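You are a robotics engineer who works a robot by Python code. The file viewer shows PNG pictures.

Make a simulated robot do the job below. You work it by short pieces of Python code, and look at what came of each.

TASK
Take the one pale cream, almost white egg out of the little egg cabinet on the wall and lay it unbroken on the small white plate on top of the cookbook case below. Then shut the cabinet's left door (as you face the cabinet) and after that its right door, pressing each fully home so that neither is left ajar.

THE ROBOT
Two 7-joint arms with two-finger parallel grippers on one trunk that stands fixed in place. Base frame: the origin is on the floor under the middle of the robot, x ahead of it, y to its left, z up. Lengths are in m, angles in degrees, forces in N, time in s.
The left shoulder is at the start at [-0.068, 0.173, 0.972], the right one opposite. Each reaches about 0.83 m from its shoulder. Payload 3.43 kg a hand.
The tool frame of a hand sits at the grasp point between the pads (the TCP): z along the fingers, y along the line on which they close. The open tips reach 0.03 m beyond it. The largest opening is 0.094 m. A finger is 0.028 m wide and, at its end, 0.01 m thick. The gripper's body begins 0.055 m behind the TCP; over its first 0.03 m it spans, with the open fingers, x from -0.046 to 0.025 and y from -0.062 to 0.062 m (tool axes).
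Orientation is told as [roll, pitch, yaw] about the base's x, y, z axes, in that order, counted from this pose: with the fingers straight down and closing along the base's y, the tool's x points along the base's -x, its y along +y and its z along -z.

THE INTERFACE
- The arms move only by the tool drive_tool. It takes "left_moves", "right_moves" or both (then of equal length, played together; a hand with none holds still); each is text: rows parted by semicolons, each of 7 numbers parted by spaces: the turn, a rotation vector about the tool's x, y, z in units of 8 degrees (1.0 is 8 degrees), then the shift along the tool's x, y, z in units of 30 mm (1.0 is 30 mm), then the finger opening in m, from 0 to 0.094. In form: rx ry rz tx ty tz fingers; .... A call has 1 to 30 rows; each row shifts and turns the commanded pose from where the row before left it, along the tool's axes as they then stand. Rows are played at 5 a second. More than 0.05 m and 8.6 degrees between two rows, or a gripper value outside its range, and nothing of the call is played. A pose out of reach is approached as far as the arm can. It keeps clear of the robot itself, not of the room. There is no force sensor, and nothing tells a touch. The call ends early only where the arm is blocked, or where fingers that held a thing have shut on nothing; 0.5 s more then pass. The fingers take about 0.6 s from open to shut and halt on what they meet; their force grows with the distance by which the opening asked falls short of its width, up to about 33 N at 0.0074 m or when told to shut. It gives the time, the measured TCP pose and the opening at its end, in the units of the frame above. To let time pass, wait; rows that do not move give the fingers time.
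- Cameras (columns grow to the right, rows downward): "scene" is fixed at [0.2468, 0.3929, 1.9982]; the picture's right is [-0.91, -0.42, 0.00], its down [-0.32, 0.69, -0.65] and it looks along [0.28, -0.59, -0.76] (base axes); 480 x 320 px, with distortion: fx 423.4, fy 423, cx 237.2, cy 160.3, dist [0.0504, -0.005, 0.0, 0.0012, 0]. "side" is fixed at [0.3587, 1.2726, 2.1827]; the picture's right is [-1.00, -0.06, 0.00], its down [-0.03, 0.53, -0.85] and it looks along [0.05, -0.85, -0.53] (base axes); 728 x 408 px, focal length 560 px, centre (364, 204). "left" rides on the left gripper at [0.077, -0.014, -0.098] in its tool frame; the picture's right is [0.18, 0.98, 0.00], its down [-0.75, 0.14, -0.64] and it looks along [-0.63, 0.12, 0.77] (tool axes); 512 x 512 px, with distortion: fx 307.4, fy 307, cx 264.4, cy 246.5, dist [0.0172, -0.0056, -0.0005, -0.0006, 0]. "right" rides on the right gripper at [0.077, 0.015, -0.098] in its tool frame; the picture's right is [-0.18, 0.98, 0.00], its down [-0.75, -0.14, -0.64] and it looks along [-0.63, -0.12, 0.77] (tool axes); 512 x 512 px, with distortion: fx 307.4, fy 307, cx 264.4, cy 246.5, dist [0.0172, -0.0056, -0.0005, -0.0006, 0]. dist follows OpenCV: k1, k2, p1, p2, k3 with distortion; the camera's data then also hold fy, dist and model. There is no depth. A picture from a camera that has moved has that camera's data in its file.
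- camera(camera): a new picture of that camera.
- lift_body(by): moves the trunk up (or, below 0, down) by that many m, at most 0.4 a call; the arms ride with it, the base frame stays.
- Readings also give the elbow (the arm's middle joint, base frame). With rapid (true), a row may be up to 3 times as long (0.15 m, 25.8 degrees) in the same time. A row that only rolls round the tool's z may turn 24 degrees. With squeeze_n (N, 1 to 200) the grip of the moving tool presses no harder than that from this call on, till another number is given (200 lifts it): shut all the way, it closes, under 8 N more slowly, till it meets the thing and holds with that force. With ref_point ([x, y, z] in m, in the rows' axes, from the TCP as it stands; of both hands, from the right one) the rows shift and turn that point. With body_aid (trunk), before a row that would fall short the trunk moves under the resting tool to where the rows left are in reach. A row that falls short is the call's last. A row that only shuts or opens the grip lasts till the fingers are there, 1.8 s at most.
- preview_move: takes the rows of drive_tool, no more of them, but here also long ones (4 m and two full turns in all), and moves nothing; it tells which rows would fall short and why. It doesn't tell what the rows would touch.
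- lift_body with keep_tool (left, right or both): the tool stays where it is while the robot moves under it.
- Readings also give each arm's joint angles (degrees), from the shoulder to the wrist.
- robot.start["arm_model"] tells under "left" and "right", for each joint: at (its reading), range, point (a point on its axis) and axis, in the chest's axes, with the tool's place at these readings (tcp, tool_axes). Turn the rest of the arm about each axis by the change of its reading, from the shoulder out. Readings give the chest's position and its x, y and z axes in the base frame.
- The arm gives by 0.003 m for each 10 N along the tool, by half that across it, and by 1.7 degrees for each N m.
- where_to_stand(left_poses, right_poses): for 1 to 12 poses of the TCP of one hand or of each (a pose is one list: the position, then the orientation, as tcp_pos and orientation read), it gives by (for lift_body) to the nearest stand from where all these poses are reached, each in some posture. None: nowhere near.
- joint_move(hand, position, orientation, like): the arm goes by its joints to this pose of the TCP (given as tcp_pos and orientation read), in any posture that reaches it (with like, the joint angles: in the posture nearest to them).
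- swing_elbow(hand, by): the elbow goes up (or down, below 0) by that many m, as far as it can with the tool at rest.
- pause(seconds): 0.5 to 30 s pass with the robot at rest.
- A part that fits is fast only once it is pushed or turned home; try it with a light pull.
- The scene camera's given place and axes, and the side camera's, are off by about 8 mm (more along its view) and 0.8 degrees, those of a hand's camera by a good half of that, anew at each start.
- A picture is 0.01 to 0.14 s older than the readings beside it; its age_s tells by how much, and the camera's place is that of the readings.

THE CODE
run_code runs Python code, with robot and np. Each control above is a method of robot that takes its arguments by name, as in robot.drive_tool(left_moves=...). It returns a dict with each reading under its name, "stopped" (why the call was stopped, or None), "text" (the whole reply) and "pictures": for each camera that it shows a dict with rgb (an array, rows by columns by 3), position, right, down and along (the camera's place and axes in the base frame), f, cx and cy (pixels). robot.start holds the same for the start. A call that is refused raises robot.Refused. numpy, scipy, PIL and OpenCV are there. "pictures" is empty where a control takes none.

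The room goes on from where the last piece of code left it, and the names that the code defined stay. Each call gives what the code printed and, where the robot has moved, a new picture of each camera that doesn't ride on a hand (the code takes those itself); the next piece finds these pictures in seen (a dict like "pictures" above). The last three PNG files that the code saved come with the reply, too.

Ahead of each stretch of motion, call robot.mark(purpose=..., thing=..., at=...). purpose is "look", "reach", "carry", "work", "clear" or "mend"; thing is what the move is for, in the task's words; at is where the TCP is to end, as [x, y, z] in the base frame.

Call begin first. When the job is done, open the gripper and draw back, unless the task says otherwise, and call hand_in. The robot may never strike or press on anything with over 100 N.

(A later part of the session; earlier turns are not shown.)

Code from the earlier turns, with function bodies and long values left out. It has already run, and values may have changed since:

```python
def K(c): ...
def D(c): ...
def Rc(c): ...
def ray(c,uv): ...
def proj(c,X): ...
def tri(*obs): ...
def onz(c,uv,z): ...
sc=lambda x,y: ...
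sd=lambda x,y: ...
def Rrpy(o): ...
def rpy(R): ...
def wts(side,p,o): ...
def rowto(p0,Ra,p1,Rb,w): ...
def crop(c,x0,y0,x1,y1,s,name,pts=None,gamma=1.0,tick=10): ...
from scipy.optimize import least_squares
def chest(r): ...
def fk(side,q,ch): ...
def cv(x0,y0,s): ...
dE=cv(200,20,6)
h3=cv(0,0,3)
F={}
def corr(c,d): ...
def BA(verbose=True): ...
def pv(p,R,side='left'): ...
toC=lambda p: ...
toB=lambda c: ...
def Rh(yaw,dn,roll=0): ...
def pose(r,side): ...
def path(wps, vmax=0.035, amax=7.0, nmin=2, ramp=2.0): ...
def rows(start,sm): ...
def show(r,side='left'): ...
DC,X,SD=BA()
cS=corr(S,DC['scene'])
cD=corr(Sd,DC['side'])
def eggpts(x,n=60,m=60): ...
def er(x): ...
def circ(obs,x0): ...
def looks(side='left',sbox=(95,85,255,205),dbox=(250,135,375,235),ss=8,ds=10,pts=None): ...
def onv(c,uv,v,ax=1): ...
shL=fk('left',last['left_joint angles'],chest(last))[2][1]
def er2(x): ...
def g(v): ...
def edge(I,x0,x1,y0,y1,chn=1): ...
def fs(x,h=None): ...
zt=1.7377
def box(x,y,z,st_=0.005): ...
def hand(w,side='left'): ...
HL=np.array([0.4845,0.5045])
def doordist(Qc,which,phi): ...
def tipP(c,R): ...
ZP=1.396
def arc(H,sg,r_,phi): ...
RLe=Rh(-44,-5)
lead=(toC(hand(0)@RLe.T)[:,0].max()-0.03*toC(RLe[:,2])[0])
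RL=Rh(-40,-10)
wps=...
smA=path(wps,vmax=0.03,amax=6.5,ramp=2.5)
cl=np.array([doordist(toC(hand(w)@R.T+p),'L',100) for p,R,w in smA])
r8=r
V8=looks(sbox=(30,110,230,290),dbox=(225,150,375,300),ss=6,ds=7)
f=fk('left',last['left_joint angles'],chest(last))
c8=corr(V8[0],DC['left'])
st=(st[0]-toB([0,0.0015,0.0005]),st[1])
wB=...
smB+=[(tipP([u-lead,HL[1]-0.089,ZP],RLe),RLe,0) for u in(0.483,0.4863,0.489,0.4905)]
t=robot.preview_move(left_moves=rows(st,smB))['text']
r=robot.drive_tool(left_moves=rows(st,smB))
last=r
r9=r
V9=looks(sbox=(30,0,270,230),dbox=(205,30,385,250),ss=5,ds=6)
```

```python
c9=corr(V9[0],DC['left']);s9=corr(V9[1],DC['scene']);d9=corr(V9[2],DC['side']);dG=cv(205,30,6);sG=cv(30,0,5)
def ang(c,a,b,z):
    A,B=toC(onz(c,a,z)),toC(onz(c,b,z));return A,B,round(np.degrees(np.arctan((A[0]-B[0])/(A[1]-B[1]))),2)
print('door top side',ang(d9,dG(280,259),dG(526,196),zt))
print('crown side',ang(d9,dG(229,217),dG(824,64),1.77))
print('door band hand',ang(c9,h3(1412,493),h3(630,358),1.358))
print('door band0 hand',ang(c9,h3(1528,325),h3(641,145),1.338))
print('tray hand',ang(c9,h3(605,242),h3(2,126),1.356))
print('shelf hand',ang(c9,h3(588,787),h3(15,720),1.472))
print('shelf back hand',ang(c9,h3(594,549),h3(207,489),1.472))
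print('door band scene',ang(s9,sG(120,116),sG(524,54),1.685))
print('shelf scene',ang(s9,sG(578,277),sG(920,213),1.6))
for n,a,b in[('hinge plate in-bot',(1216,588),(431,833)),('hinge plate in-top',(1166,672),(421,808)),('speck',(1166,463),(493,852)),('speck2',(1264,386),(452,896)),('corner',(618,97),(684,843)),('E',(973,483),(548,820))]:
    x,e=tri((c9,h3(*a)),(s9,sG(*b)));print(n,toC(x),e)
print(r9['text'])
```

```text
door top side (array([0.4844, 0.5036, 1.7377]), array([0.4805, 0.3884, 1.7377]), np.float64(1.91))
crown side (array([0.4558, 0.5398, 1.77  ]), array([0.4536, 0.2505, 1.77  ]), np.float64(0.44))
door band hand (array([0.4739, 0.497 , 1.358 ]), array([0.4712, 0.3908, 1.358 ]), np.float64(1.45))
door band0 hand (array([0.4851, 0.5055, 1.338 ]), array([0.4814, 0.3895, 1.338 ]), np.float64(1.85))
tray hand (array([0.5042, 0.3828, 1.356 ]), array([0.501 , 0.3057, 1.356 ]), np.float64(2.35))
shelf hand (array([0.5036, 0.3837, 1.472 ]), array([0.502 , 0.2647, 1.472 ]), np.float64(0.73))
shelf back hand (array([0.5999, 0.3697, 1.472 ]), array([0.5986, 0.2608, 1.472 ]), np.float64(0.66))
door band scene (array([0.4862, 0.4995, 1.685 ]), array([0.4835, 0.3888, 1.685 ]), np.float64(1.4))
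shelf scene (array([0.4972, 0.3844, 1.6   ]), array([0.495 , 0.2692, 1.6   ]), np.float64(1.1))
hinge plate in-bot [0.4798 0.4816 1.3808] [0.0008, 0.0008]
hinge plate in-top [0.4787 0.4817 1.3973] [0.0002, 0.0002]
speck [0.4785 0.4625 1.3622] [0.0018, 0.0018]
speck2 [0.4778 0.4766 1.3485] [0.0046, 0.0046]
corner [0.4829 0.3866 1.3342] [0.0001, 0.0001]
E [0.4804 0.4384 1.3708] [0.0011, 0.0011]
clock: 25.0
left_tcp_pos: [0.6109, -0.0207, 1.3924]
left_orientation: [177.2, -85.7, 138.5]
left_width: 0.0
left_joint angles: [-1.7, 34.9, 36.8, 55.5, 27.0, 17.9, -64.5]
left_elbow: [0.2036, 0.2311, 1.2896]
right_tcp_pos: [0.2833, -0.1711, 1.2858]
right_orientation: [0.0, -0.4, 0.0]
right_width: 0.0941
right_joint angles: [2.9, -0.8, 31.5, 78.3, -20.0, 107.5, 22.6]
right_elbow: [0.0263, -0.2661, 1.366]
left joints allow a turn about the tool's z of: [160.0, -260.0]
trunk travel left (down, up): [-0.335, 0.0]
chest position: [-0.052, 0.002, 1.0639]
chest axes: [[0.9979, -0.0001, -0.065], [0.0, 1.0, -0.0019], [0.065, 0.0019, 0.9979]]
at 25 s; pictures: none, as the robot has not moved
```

```python
from scipy.ndimage import map_coordinates
def edgefit(c,a,b,hw=2.5,n=50):
    I=c['rgb'].astype(float);a=np.array(a);b=np.array(b);d=(b-a)/np.linalg.norm(b-a);m=np.array([-d[1],d[0]]);ts=np.arange(-hw,hw+.01,.1)
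    for it in range(3):
        o=[];fs_=np.linspace(.04,.96,n)
        for f_ in fs_:
            q=a+f_*(b-a);xy=q+ts[:,None]*m
            pr_=np.stack([map_coordinates(I[...,k],[xy[:,1],xy[:,0]],order=1,mode='nearest') for k in range(3)],1)
            g_=np.linalg.norm(np.gradient(pr_,axis=0),axis=1)**2;o.append((g_*ts).sum()/g_.sum())
        o=np.array(o);s_=least_squares(lambda x:x[0]+x[1]*fs_-o,[0,0],loss='cauchy',f_scale=.2);a,b=a+s_.x[0]*m,b+s_.x.sum()*m
    return a,b,np.median(np.abs(s_.fun))
def eang(n,c,a,b,z,hw=2.5):
    a,b,e=edgefit(c,a,b,hw);A,B,t=ang(c,a,b,z);print(n,A,B,t,'res',round(e,2))
eang('scene door top band',s9,sG(120,116),sG(425,68),1.685)
eang('scene door low band',s9,sG(384,878),sG(580,838),1.36)
eang('scene door bottom',s9,sG(405,918),sG(590,871),1.333)
eang('scene shelf1 low edge',cS,cv(0,0,5)(365,347),cv(0,0,5)(1065,214),1.6,1.8)
eang('scene shelf1 low edge left half',cS,cv(0,0,5)(365,347),cv(0,0,5)(720,280),1.6,1.8)
eang('scene shelf2 low edge',cS,cv(0,0,5)(470,647),cv(0,0,5)(1075,511),1.472,1.8)
eang('scene floor low edge',cS,cv(0,0,5)(565,906),cv(0,0,5)(1070,776),1.33)
eang('scene floor low edge left half',cS,cv(0,0,5)(565,906),cv(0,0,5)(800,845),1.33)
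eang('side door top',d9,dG(285,259),dG(520,198),zt,1.5)
eang('side door band',d9,dG(305,383),dG(475,331),1.685)
eang('side door low band',d9,dG(378,1070),dG(535,1003),1.36)
eang('side crown low',cD,dE(300,310),dE(770,188),1.745,1.8)
eang('side shelf1',cD,dE(475,588),dE(775,489),1.6,1.5)
eang('side shelf2',cD,dE(500,857),dE(780,746),1.472,1.5)
eang('hand door band',c9,h3(1412,493),h3(770,382),1.3615)
eang('hand door band0',c9,h3(1528,325),h3(641,145),1.338)
eang('hand tray',c9,h3(605,242),h3(2,126),1.356)
eang('hand floor top',c9,h3(605,155),h3(2,31),1.344)
eang('hand shelf',c9,h3(588,787),h3(15,720),1.472)
```

```text
scene door top band [0.4857 0.4995 1.685 ] [0.485  0.4167 1.685 ] 0.51 res 0.04
scene door low band [0.4816 0.5031 1.36  ] [0.4812 0.4269 1.36  ] 0.35 res 0.07
scene door bottom [0.4827 0.5008 1.333 ] [0.4823 0.4263 1.333 ] 0.36 res 0.05
scene shelf1 low edge [0.497  0.4976 1.6   ] [0.4949 0.271  1.6   ] 0.54 res 0.06
scene shelf1 low edge left half [0.4971 0.4976 1.6   ] [0.4964 0.3872 1.6   ] 0.36 res 0.05
scene shelf2 low edge [0.495  0.4981 1.472 ] [0.4932 0.2731 1.472 ] 0.46 res 0.06
scene floor low edge [0.4907 0.4964 1.33  ] [0.4891 0.2824 1.33  ] 0.44 res 0.04
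scene floor low edge left half [0.4908 0.4964 1.33  ] [0.4899 0.3999 1.33  ] 0.53 res 0.06
side door top [0.4862 0.5005 1.7377] [0.4875 0.3872 1.7377] -0.68 res 0.2
side door band [0.4886 0.4966 1.685 ] [0.4848 0.4156 1.685 ] 2.68 res 0.15
side door low band [0.4814 0.503  1.36  ] [0.4812 0.4164 1.36  ] 0.12 res 0.21
side crown low [0.4798 0.5103 1.745 ] [0.4771 0.2788 1.745 ] 0.68 res 0.08
side shelf1 [0.4952 0.4327 1.6   ] [0.4929 0.2698 1.6   ] 0.78 res 0.11
side shelf2 [0.4919 0.4348 1.472 ] [0.4906 0.2745 1.472 ] 0.48 res 0.07
hand door band [0.482  0.5038 1.3615] [0.48   0.4083 1.3615] 1.22 res 0.05
hand door band0 [0.4855 0.5057 1.338 ] [0.481  0.3896 1.338 ] 2.24 res 0.19
hand tray [0.5048 0.3827 1.356 ] [0.5011 0.3057 1.356 ] 2.76 res 0.11
hand floor top [0.4985 0.3831 1.344 ] [0.4961 0.3129 1.344 ] 1.97 res 0.05
hand shelf [0.5038 0.3837 1.472 ] [0.5024 0.2645 1.472 ] 0.67 res 0.04
at 25 s; pictures: none, as the robot has not moved
```

```python
def path_n(wps,n,**k):
    return path(wps,nmin=n,**k)
stL=(smB[-1][0],smB[-1][1]);stR=pose(last,'right');stR=(pose(r8,'right')[0],pose(r8,'right')[1]);print(toC(stR[0]))
shR=fk('right',r8['right_joint angles'],chest(r8))[2][1]
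HR=np.array([0.4815,0.2665])
RR=Rh(-18,-5)
wR=[(stR[0],stR[1],0.094),(toB([0.335,0.135,1.345]),Rh(-9,42),0.04),(tipP([0.393,0.203,ZP],RR),RR,0.0)]
smR=path(wR,vmax=0.03,amax=7.5,ramp=2);n=len(smR)
wL=[(stL[0],stL[1],0.0),(toB([0.40,0.418,1.389]),RLe,0.0),(toB([0.22,0.475,1.35]),Rh(-35,5),0.094)]
smL=path(wL,vmax=0.03,amax=7,ramp=2,nmin=n);print(n,len(smL))
from scipy.spatial import cKDTree
for (p,R,w),(pl,Rl,wl) in zip(smR,smL):
    Qc=toC(hand(w,'right')@R.T+p);print(toC(p),round(w,3),doordist(Qc,'R',100),toC(pl),round(wl,3))
RRe=Rh(-38,-4)
leadR=(toC(hand(0,'right')@RRe.T)[:,0].max()-0.03*toC(RRe[:,2])[0]);print('lead',leadR)
def sweepR(s0):
    w_=[(s0[0],s0[1],0)]+[(tipP(arc(HR,1,0.089,ph),Rh(y,d_)),Rh(y,d_),0) for ph,y,d_ in[(95,-22,-5),(70,-27,-5),(45,-32,-4.5),(22,-36,-4)]]+[(tipP([0.473-leadR,HR[1]+0.088,ZP],RRe),RRe,0)]
    return path(w_,vmax=0.016,ramp=2)+[(tipP([u-leadR,HR[1]+0.088,ZP],RRe),RRe,0) for u in(0.477,0.4805,0.4833,0.485)]
smS=sweepR(wR[-1]);TL=cKDTree(toC(hand(0.094)@smL[-1][1].T+smL[-1][0]))
for p,R,w in smS:
    Qc=toC(hand(w,'right')@R.T+p);ph=0
    while ph<100 and doordist(Qc,'R',ph+1)[0]>0: ph+=1
    print(toC(p+0.03*R[:,2]),ph,doordist(Qc,'R',ph),doordist(Qc,'L',0),TL.query(Qc)[0].min().round(3),np.linalg.norm(p-0.205*R[:,2]-shR).round(3))
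print(robot.preview_move(left_moves=rows(stL,smL),right_moves=rows(stR,smR))['text'])
print(robot.preview_move(right_moves=rows(stR,smR+smS[::2]))['text'])
```

```text
[0.3252 0.077  1.286 ]
15 15
[0.3251 0.08   1.2892] 0.091 (np.float64(0.1014), np.float64(0.0952)) [0.4528 0.4151 1.3931] 0.0
[0.3252 0.086  1.2956] 0.086 (np.float64(0.0988), np.float64(0.0931)) [0.4398 0.4151 1.3923] 0.0
[0.3257 0.095  1.305 ] 0.078 (np.float64(0.0954), np.float64(0.0903)) [0.4204 0.4157 1.3909] 0.0
[0.3268 0.104  1.3142] 0.069 (np.float64(0.0925), np.float64(0.0887)) [0.4011 0.4178 1.3891] 0.0
[0.3283 0.113  1.3231] 0.061 (np.float64(0.0901), np.float64(0.0888)) [0.382  0.4212 1.3869] 0.009
[0.3305 0.1218 1.3319] 0.053 (np.float64(0.0843), np.float64(0.081)) [0.363  0.425  1.3843] 0.019
[0.3332 0.1303 1.3404] 0.045 (np.float64(0.0742), np.float64(0.0675)) [0.3442 0.4292 1.3813] 0.029
[0.3366 0.1387 1.3487] 0.037 (np.float64(0.0664), np.float64(0.0556)) [0.3256 0.4338 1.3779] 0.038
[0.3404 0.1472 1.3567] 0.031 (np.float64(0.0591), np.float64(0.0459)) [0.3072 0.4391 1.3741] 0.048
[0.3446 0.1557 1.3645] 0.025 (np.float64(0.0529), np.float64(0.0377)) [0.2891 0.4449 1.3699] 0.057
[0.3493 0.1643 1.3721] 0.019 (np.float64(0.0479), np.float64(0.0323)) [0.2712 0.4514 1.3654] 0.066
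[0.3544 0.1728 1.3795] 0.012 (np.float64(0.0442), np.float64(0.0268)) [0.2537 0.4585 1.3606] 0.076
[0.3601 0.1813 1.3865] 0.006 (np.float64(0.0405), np.float64(0.0222)) [0.2366 0.4664 1.3554] 0.085
[0.3642 0.1868 1.3911] 0.002 (np.float64(0.0369), np.float64(0.0229)) [0.2255 0.4721 1.3518] 0.091
[0.3663 0.1896 1.3934] 0.0 (np.float64(0.0353), np.float64(0.0229)) [0.22  0.475 1.35 ] 0.094
lead 0.0021366285237248775
[0.3926 0.208  1.396 ] 100 (np.float64(0.0302), np.float64(0.0196)) (np.float64(0.1905), np.float64(0.1913)) 0.188 0.403
[0.3921 0.218  1.396 ] 100 (np.float64(0.0201), np.float64(0.016)) (np.float64(0.1822), np.float64(0.1823)) 0.178 0.41
[0.3919 0.2328 1.396 ] 100 (np.float64(0.005), np.float64(0.0143)) (np.float64(0.1697), np.float64(0.169)) 0.163 0.422
[0.3922 0.2476 1.396 ] 94 (np.float64(0.002), np.float64(0.0139)) (np.float64(0.1573), np.float64(0.1557)) 0.148 0.434
[0.393  0.2622 1.396 ] 86 (np.float64(0.0009), np.float64(0.0137)) (np.float64(0.1452), np.float64(0.1425)) 0.133 0.448
[0.3937 0.2767 1.396 ] 77 (np.float64(0.0008), np.float64(0.0137)) (np.float64(0.1338), np.float64(0.1299)) 0.117 0.462
[0.3958 0.291  1.396 ] 68 (np.float64(0.001), np.float64(0.0138)) (np.float64(0.1221), np.float64(0.1171)) 0.101 0.478
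[0.4013 0.3044 1.396 ] 59 (np.float64(0.0012), np.float64(0.0138)) (np.float64(0.1089), np.float64(0.103)) 0.085 0.495
[0.4084 0.3172 1.396 ] 50 (np.float64(0.0015), np.float64(0.0141)) (np.float64(0.0953), np.float64(0.0887)) 0.071 0.511
[0.4176 0.3286 1.396 ] 42 (np.float64(0.0001), np.float64(0.0141)) (np.float64(0.081), np.float64(0.0742)) 0.057 0.528
[0.4294 0.3378 1.396 ] 33 (np.float64(0.0002), np.float64(0.0143)) (np.float64(0.0659), np.float64(0.0599)) 0.05 0.543
[0.4421 0.3457 1.396 ] 24 (np.float64(0.0003), np.float64(0.0144)) (np.float64(0.0507), np.float64(0.0466)) 0.047 0.557
[0.4558 0.352  1.396 ] 15 (np.float64(0.0005), np.float64(0.0146)) (np.float64(0.0356), np.float64(0.0361)) 0.043 0.569
[0.4658 0.3539 1.396 ] 9 (np.float64(0.0005), np.float64(0.0146)) (np.float64(0.0265), np.float64(0.0333)) 0.038 0.576
[0.4709 0.3545 1.396 ] 6 (np.float64(0.0003), np.float64(0.0146)) (np.float64(0.0227), np.float64(0.0304)) 0.037 0.578
[0.4749 0.3545 1.396 ] 3 (np.float64(0.0004), np.float64(0.0147)) (np.float64(0.0205), np.float64(0.0287)) 0.037 0.579
[0.4784 0.3545 1.396 ] 0 (np.float64(0.001), np.float64(0.015)) (np.float64(0.019), np.float64(0.0276)) 0.038 0.58
[0.4812 0.3545 1.396 ] 0 (np.float64(0.0), np.float64(0.0147)) (np.float64(0.0183), np.float64(0.027)) 0.039 0.581
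[0.4829 0.3545 1.396 ] 0 (np.float64(0.0), np.float64(0.0146)) (np.float64(0.018), np.float64(0.0268)) 0.039 0.581
every row is in reach
right hand would fall short: row 21, 22, 23 (row 21: the arm would meet the other arm; short by 0.005 m and 1.0 degrees; another posture of the arm reaches the last pose; with body_aid the robot looks for a place from which the rows are in reach)
at 25 s; pictures: scene, side
```

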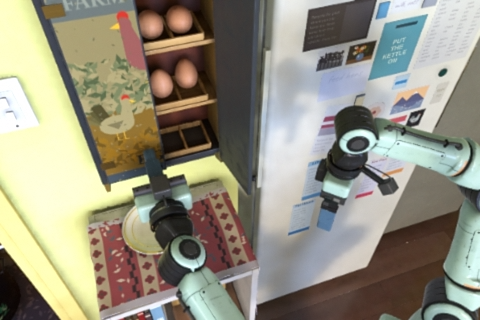

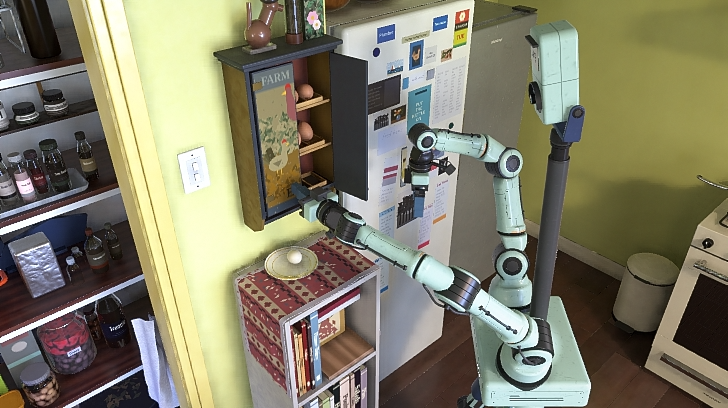

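```python
wL=[(stL[0],stL[1],0.0),(toB([0.40,0.420,1.389]),RLe,0.0),(toB([0.21,0.50,1.35]),Rh(-33,5),0.094)]
smL=path(wL,vmax=0.03,amax=7,ramp=2,nmin=n)
t=robot.preview_move(left_moves=rows(stL,smL+[smL[-1]]*len(smS[::2])),right_moves=rows(stR,smR+smS[::2]))['text'];print(t);assert 'every row' in t
robot.mark(purpose="reach",thing="cabinet's right door",at=list(map(float,wR[-1][0])))
r=robot.drive_tool(left_moves=rows(stL,smL),right_moves=rows(stR,smR));last=r;r10=r;show(r);show(r,'right');print(toC(wR[-1][0]),toC(fk('right',r['right_joint angles'],chest(r))[0]))
V10=looks('right',sbox=(30,0,330,250),dbox=(205,30,425,260),ss=5,ds=6)
s10=corr(V10[1],DC['scene'])
eang('scene door top band',s10,sG(120,116),sG(425,68),1.685)
eang('scene door low band',s10,sG(384,878),sG(580,838),1.36)
eang('scene door bottom',s10,sG(405,918),sG(590,871),1.333)
```

```text
every row is in reach
stopped None t 28.5 cab [0.2104 0.5    1.3479] base [0.5012 0.2074 1.3479] z [ 0.8386 -0.5383 -0.0837] y [0.5402 0.8415 0.    ] w 0.0939 q [94.3, 9.5, 100.3, 91.3, 52.4, 27.3, -83.5] elb [-0.2111  0.2569  1.3436] chest [-0.0495, 0.0006, 1.0639]
stopped None t 28.5 cab [0.3651 0.1896 1.3923] base [ 0.3929 -0.122   1.3923] z [ 0.9469 -0.3114  0.0802] y [0.3122 0.95   0.0025] w 0.0001 q [14.6, -11.8, 54.6, 113.6, -108.5, 58.9, 101.3] elb [ 0.1484 -0.201   1.3767] chest [-0.0495, 0.0006, 1.0639]
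[0.3663 0.1896 1.3934] [0.3648 0.1896 1.3935]
scene door top band [0.4858 0.4995 1.685 ] [0.485  0.4167 1.685 ] 0.54 res 0.03
scene door low band [0.4817 0.5031 1.36  ] [0.4811 0.4269 1.36  ] 0.46 res 0.06
scene door bottom [0.4827 0.5008 1.333 ] [0.4822 0.4263 1.333 ] 0.37 res 0.05
at 29 s; pictures: scene, side, a.png, b.png, c.png
```

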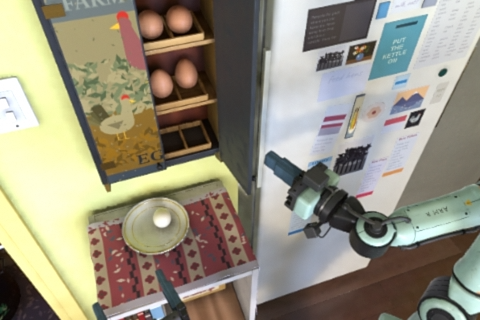

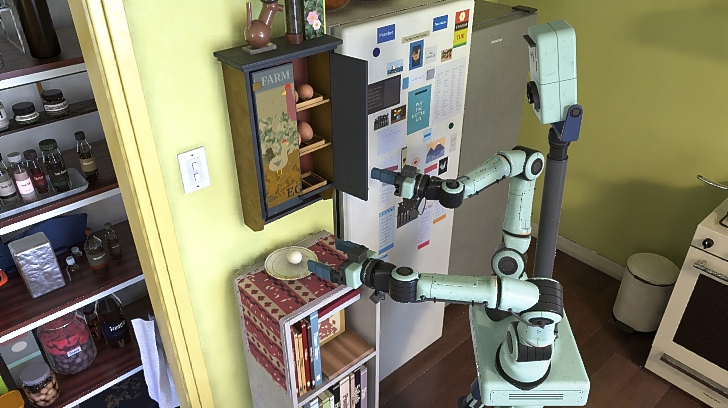

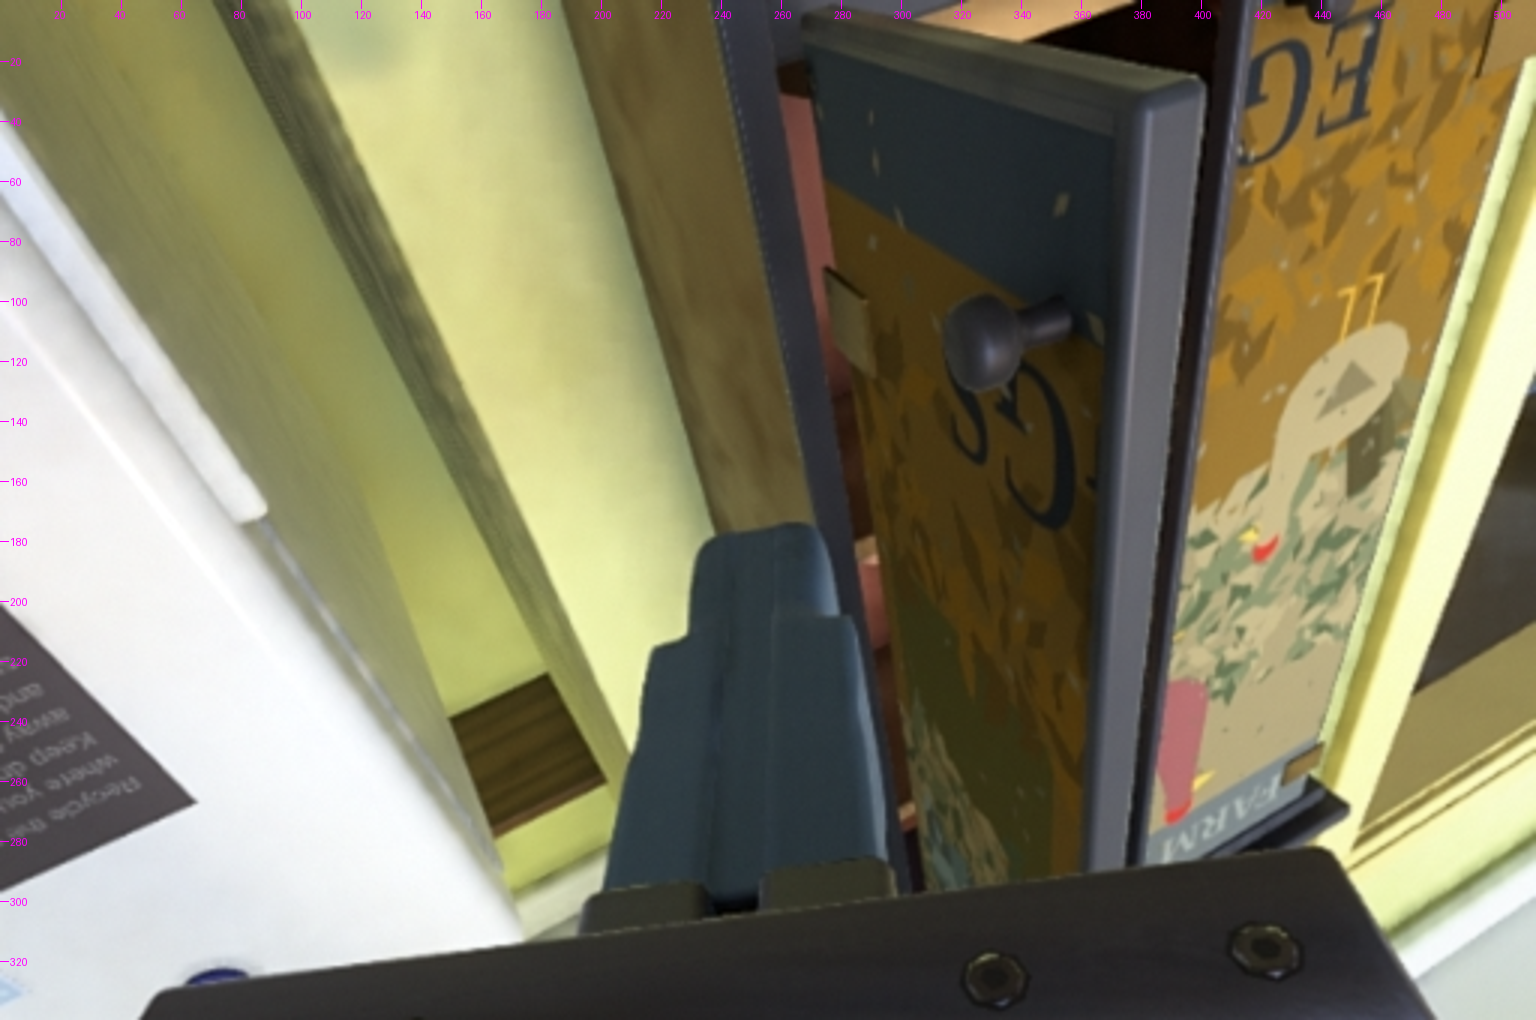

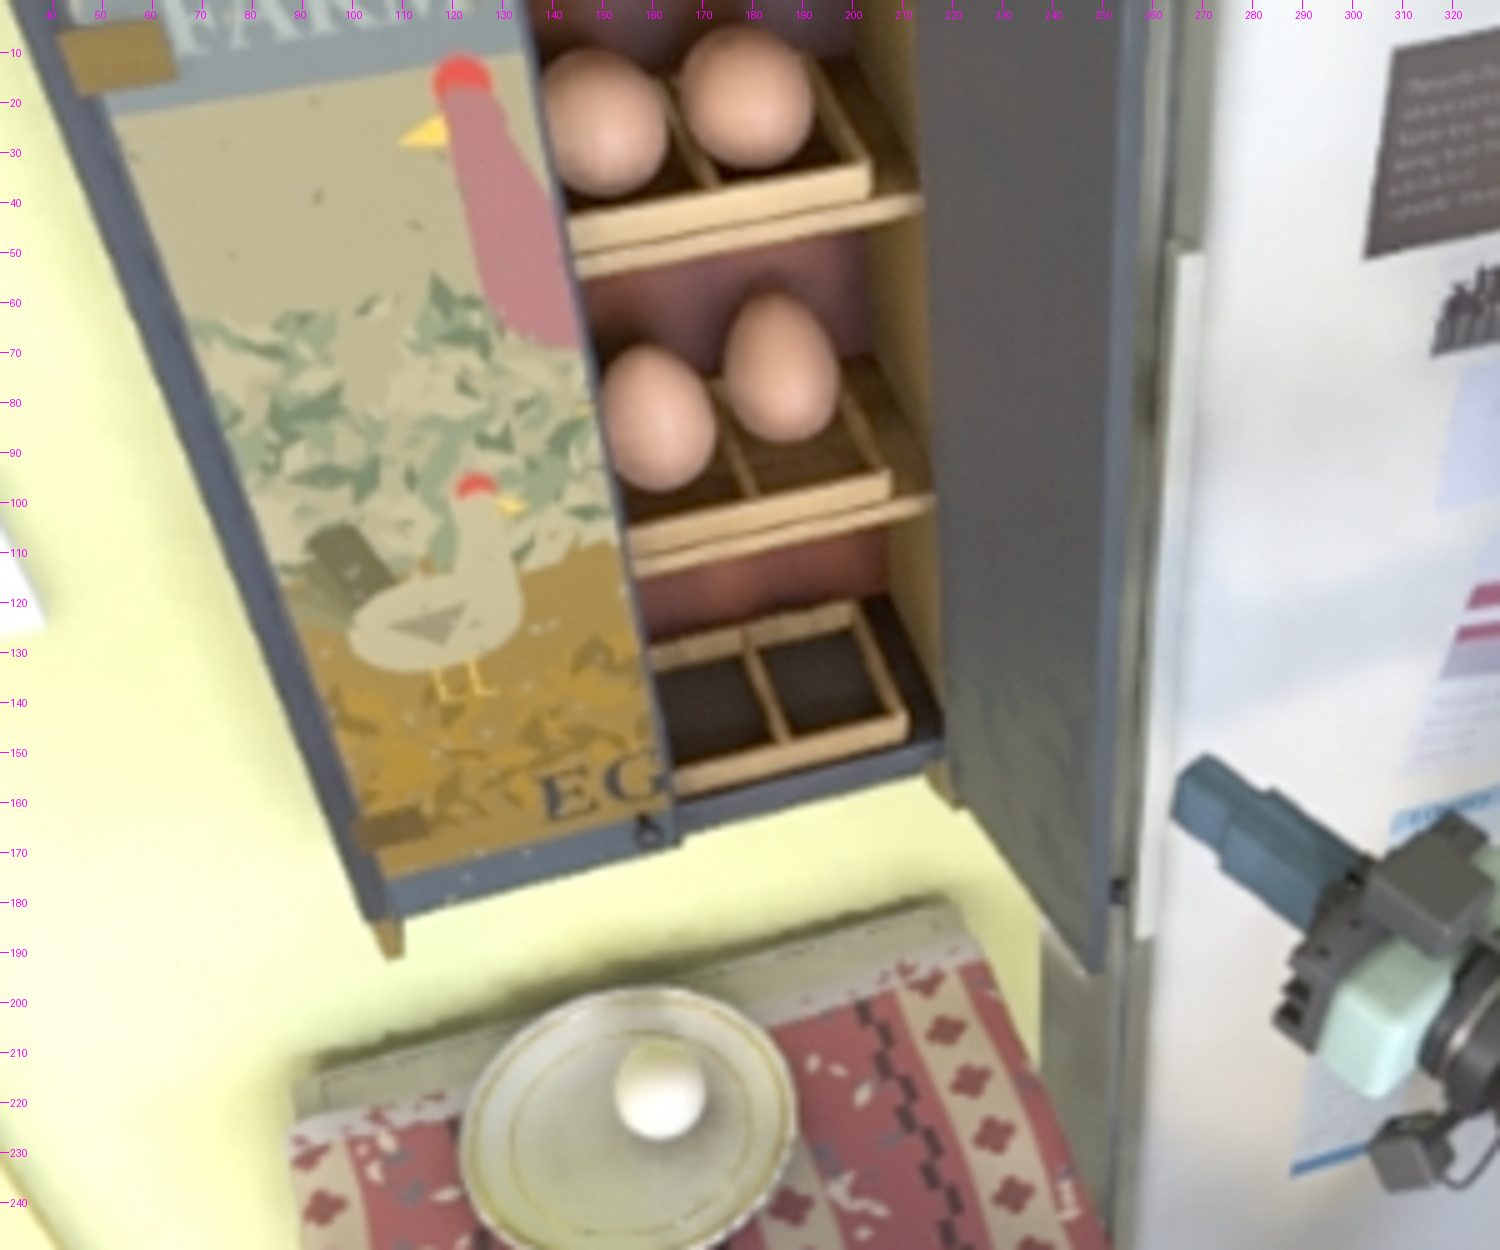

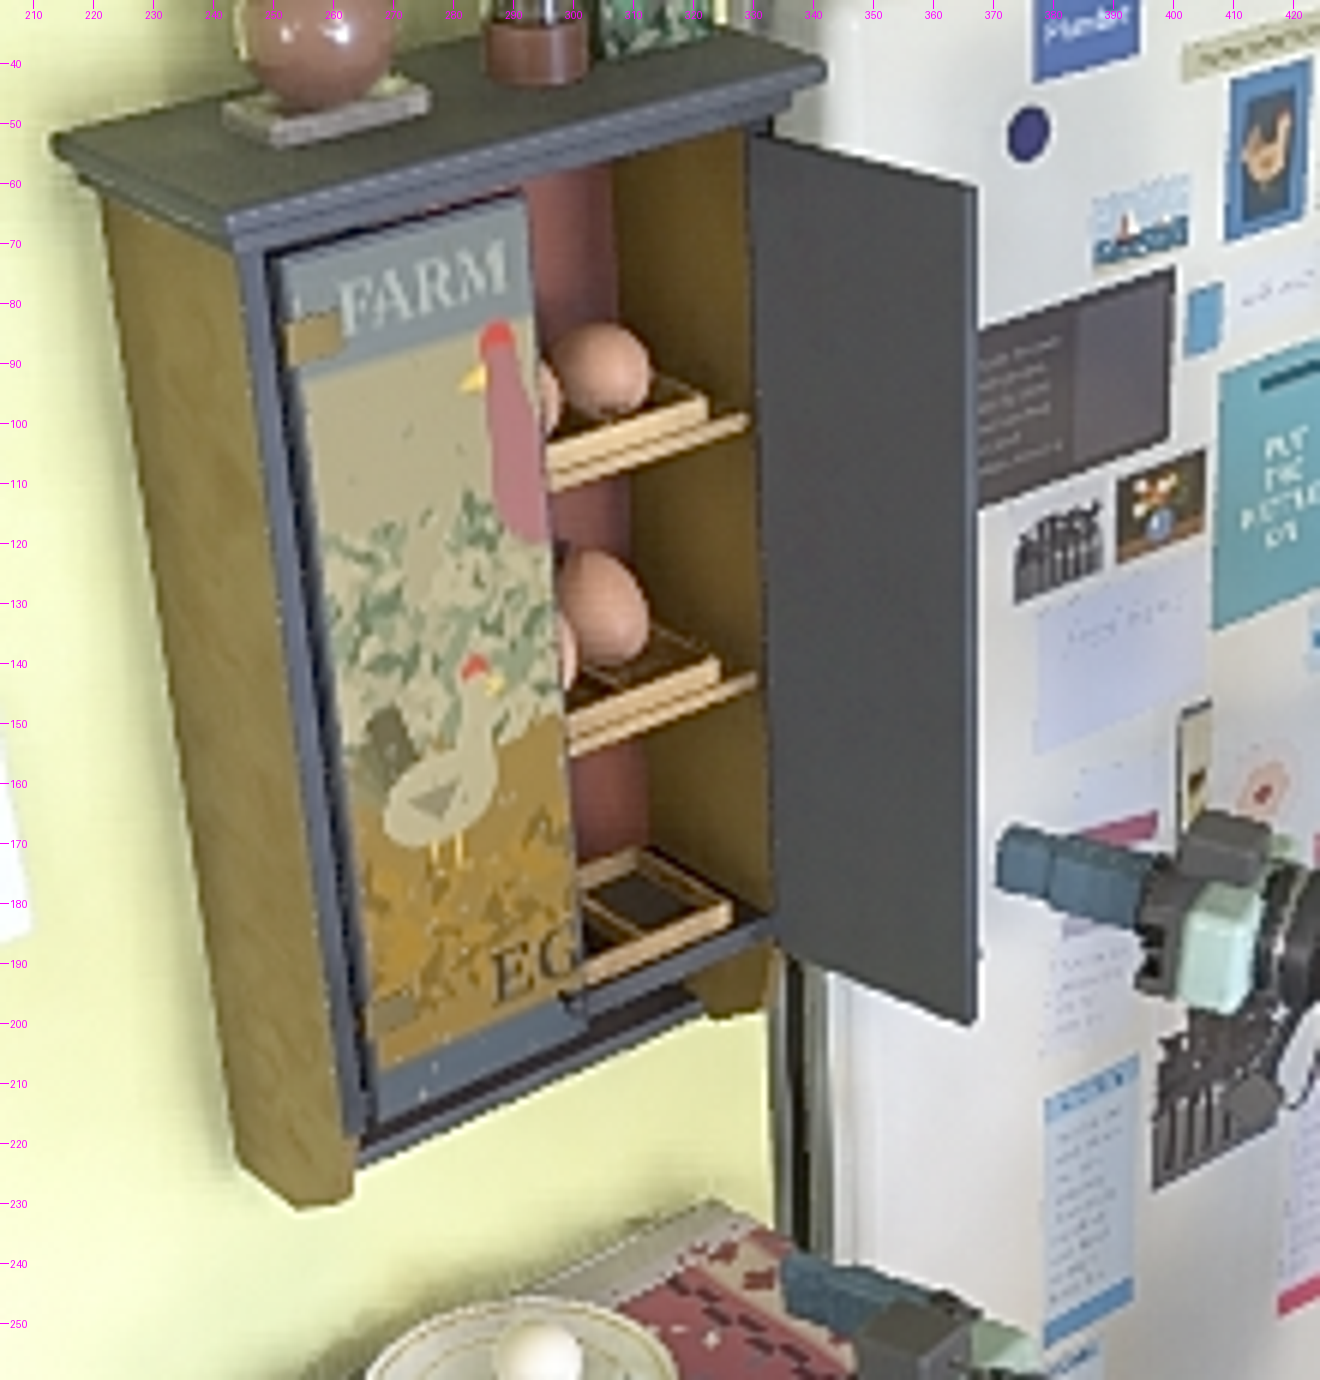

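```python
st=pose(last,'right');st=((st[0]+wR[-1][0])/2,st[1])
smS=sweepR(st)
t=robot.preview_move(right_moves=rows(st,smS))['text'];print(len(smS),t);assert 'every row' in t
robot.mark(purpose="work",thing="cabinet's right door",at=list(map(float,smS[-1][0])))
r=robot.drive_tool(right_moves=rows(st,smS));last=r;r11=r;show(r,'right');print('cmd',toC(smS[-1][0]),'fk',toC(fk('right',r['right_joint angles'],chest(r))[0]))
V11=looks('right',sbox=(30,0,330,250),dbox=(205,30,425,260),ss=5,ds=6)
```

```text
19 every row is in reach
stopped None t 32.5 cab [0.4471 0.3506 1.3954] base [ 0.5644 -0.0653  1.3954] z [ 0.7872 -0.6127  0.0697] y [ 0.6144  0.789  -0.0034] w 0.0001 q [-17.6, 44.4, 48.9, 56.9, -140.6, 90.9, 75.0] elb [0.2635 0.0442 1.2835] chest [-0.0504, 0.0003, 1.0634]
cmd [0.4531 0.351  1.3939] fk [0.4477 0.3503 1.3947]
at 33 s; pictures: scene, side, a.png, b.png, c.png
```

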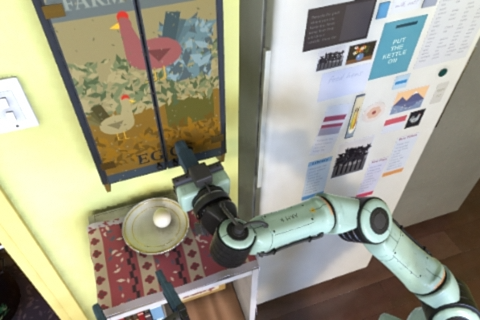

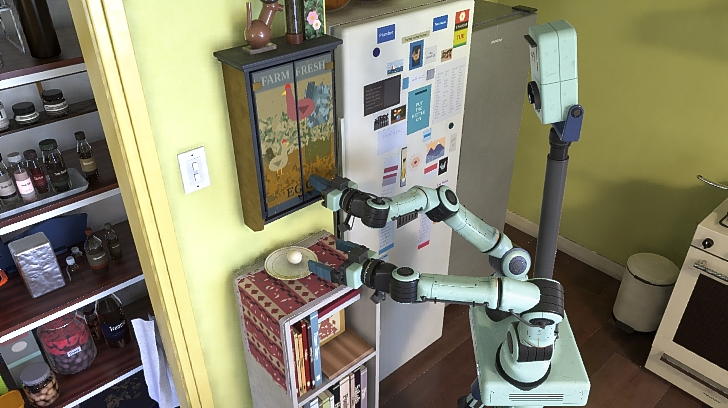

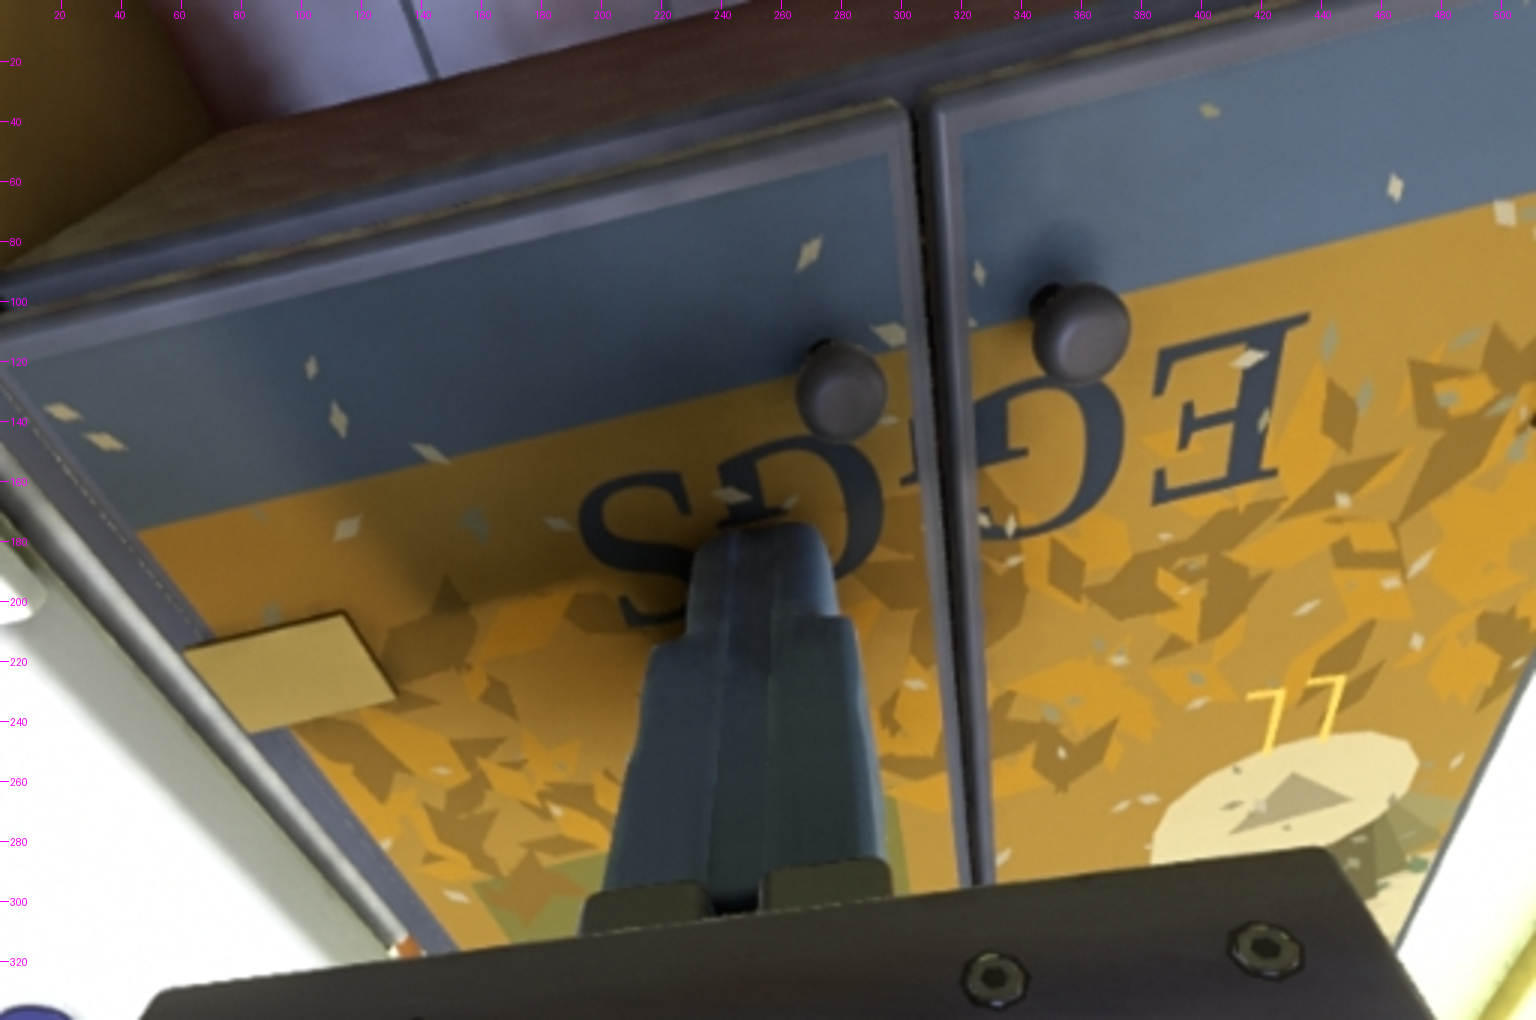

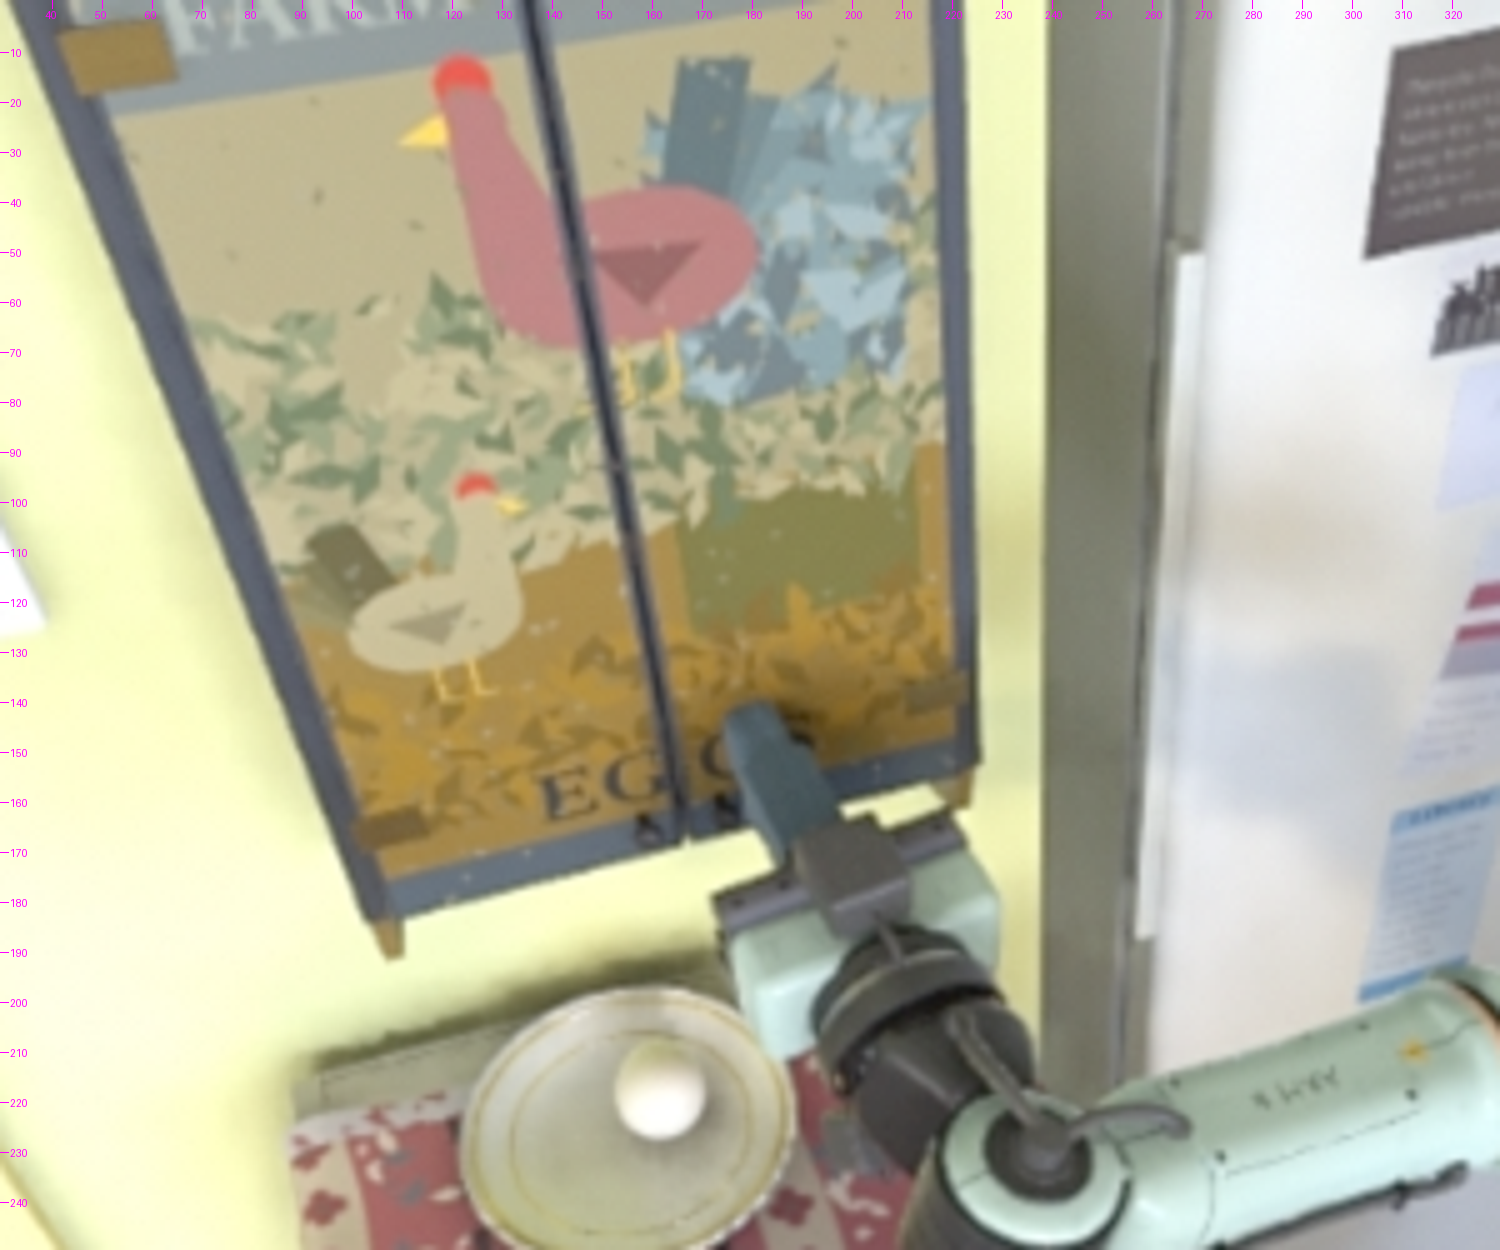

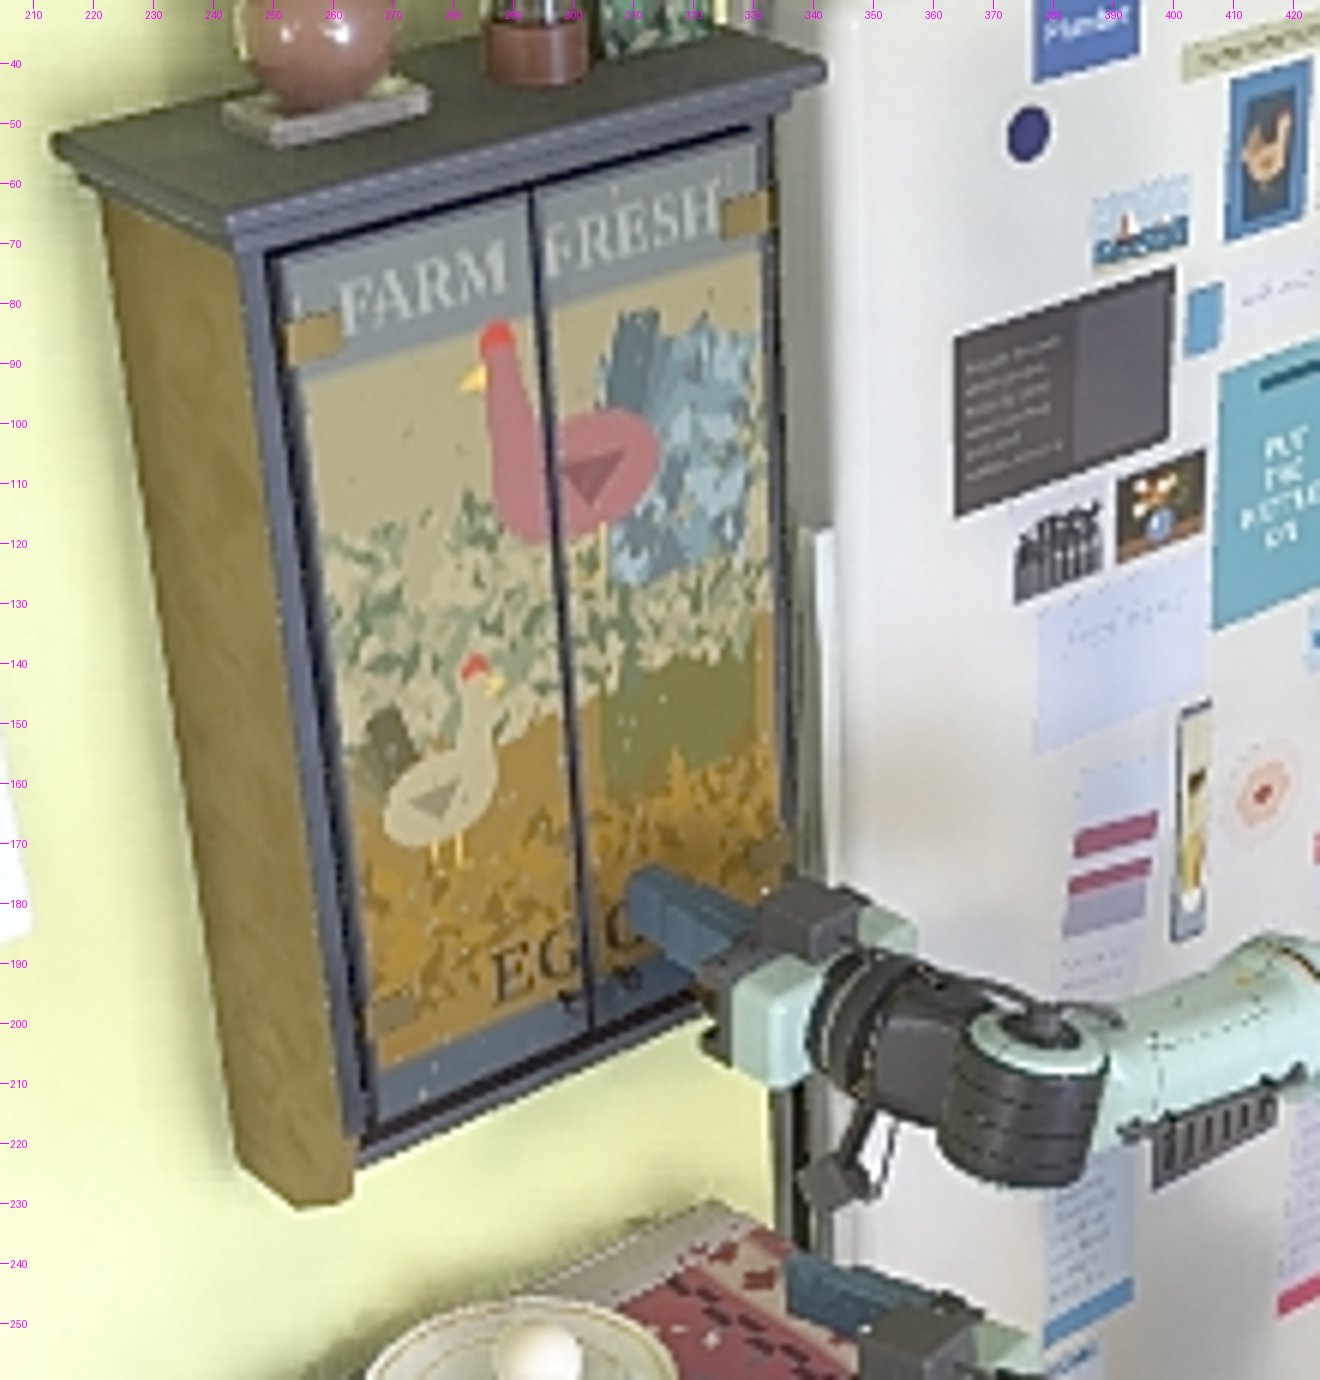

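```python
st=(smS[-1][0],smS[-1][1])
wC=[(st[0],st[1],0),(toB([0.41,0.343,1.391]),RRe,0.0),(toB([0.30,0.24,1.38]),Rh(-25,0),0.094)]
smC=path(wC,vmax=0.028,ramp=2)
t=robot.preview_move(right_moves=rows(st,smC))['text'];print(len(smC),t);assert 'every row' in t
robot.mark(purpose="clear",thing="cabinet's right door",at=list(map(float,wC[-1][0])))
r=robot.drive_tool(right_moves=rows(st,smC));last=r;r12=r;show(r,'right');show(r)
V12=looks('right',sbox=(30,0,300,280),dbox=(205,0,425,300),ss=5,ds=5)
s12=corr(V12[1],DC['scene'])
eang('L top band',s12,sG(120,116),sG(425,68),1.685)
eang('R top band',s12,sG(565,48),sG(830,7),1.685)
eang('L bottom',s12,sG(405,918),sG(630,860),1.333)
eang('R bottom',s12,sG(750,828),sG(925,783),1.333)
```

```text
9 every row is in reach
stopped None t 34.9 cab [0.3025 0.2398 1.3783] base [ 0.3837 -0.0423  1.3783] z [ 0.9078 -0.4194  0.0083] y [ 0.4195  0.9078 -0.0027] w 0.094 q [-6.8, 15.6, 61.2, 103.3, -114.4, 98.3, 92.1] elb [ 0.2366 -0.0997  1.3559] chest [-0.0494, -0.0001, 1.0631]
stopped None t 34.9 cab [0.2109 0.4995 1.3484] base [0.5013 0.2067 1.3484] z [ 0.8367 -0.5413 -0.0837] y [ 0.5432  0.8396 -0.0006] w 0.0939 q [94.3, 9.5, 100.3, 91.2, 52.3, 27.4, -83.5] elb [-0.2087  0.2563  1.3427] chest [-0.0494, -0.0001, 1.0631]
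L top band [0.4858 0.4995 1.685 ] [0.485  0.4167 1.685 ] 0.53 res 0.03
R top band [0.4848 0.3768 1.685 ] [0.4836 0.2976 1.685 ] 0.85 res 0.06
L bottom [0.4826 0.5008 1.333 ] [0.4822 0.4097 1.333 ] 0.26 res 0.05
R bottom [0.4817 0.3589 1.333 ] [0.481  0.2825 1.333 ] 0.55 res 0.05
at 35 s; pictures: scene, side, a.png, b.png, c.png
```

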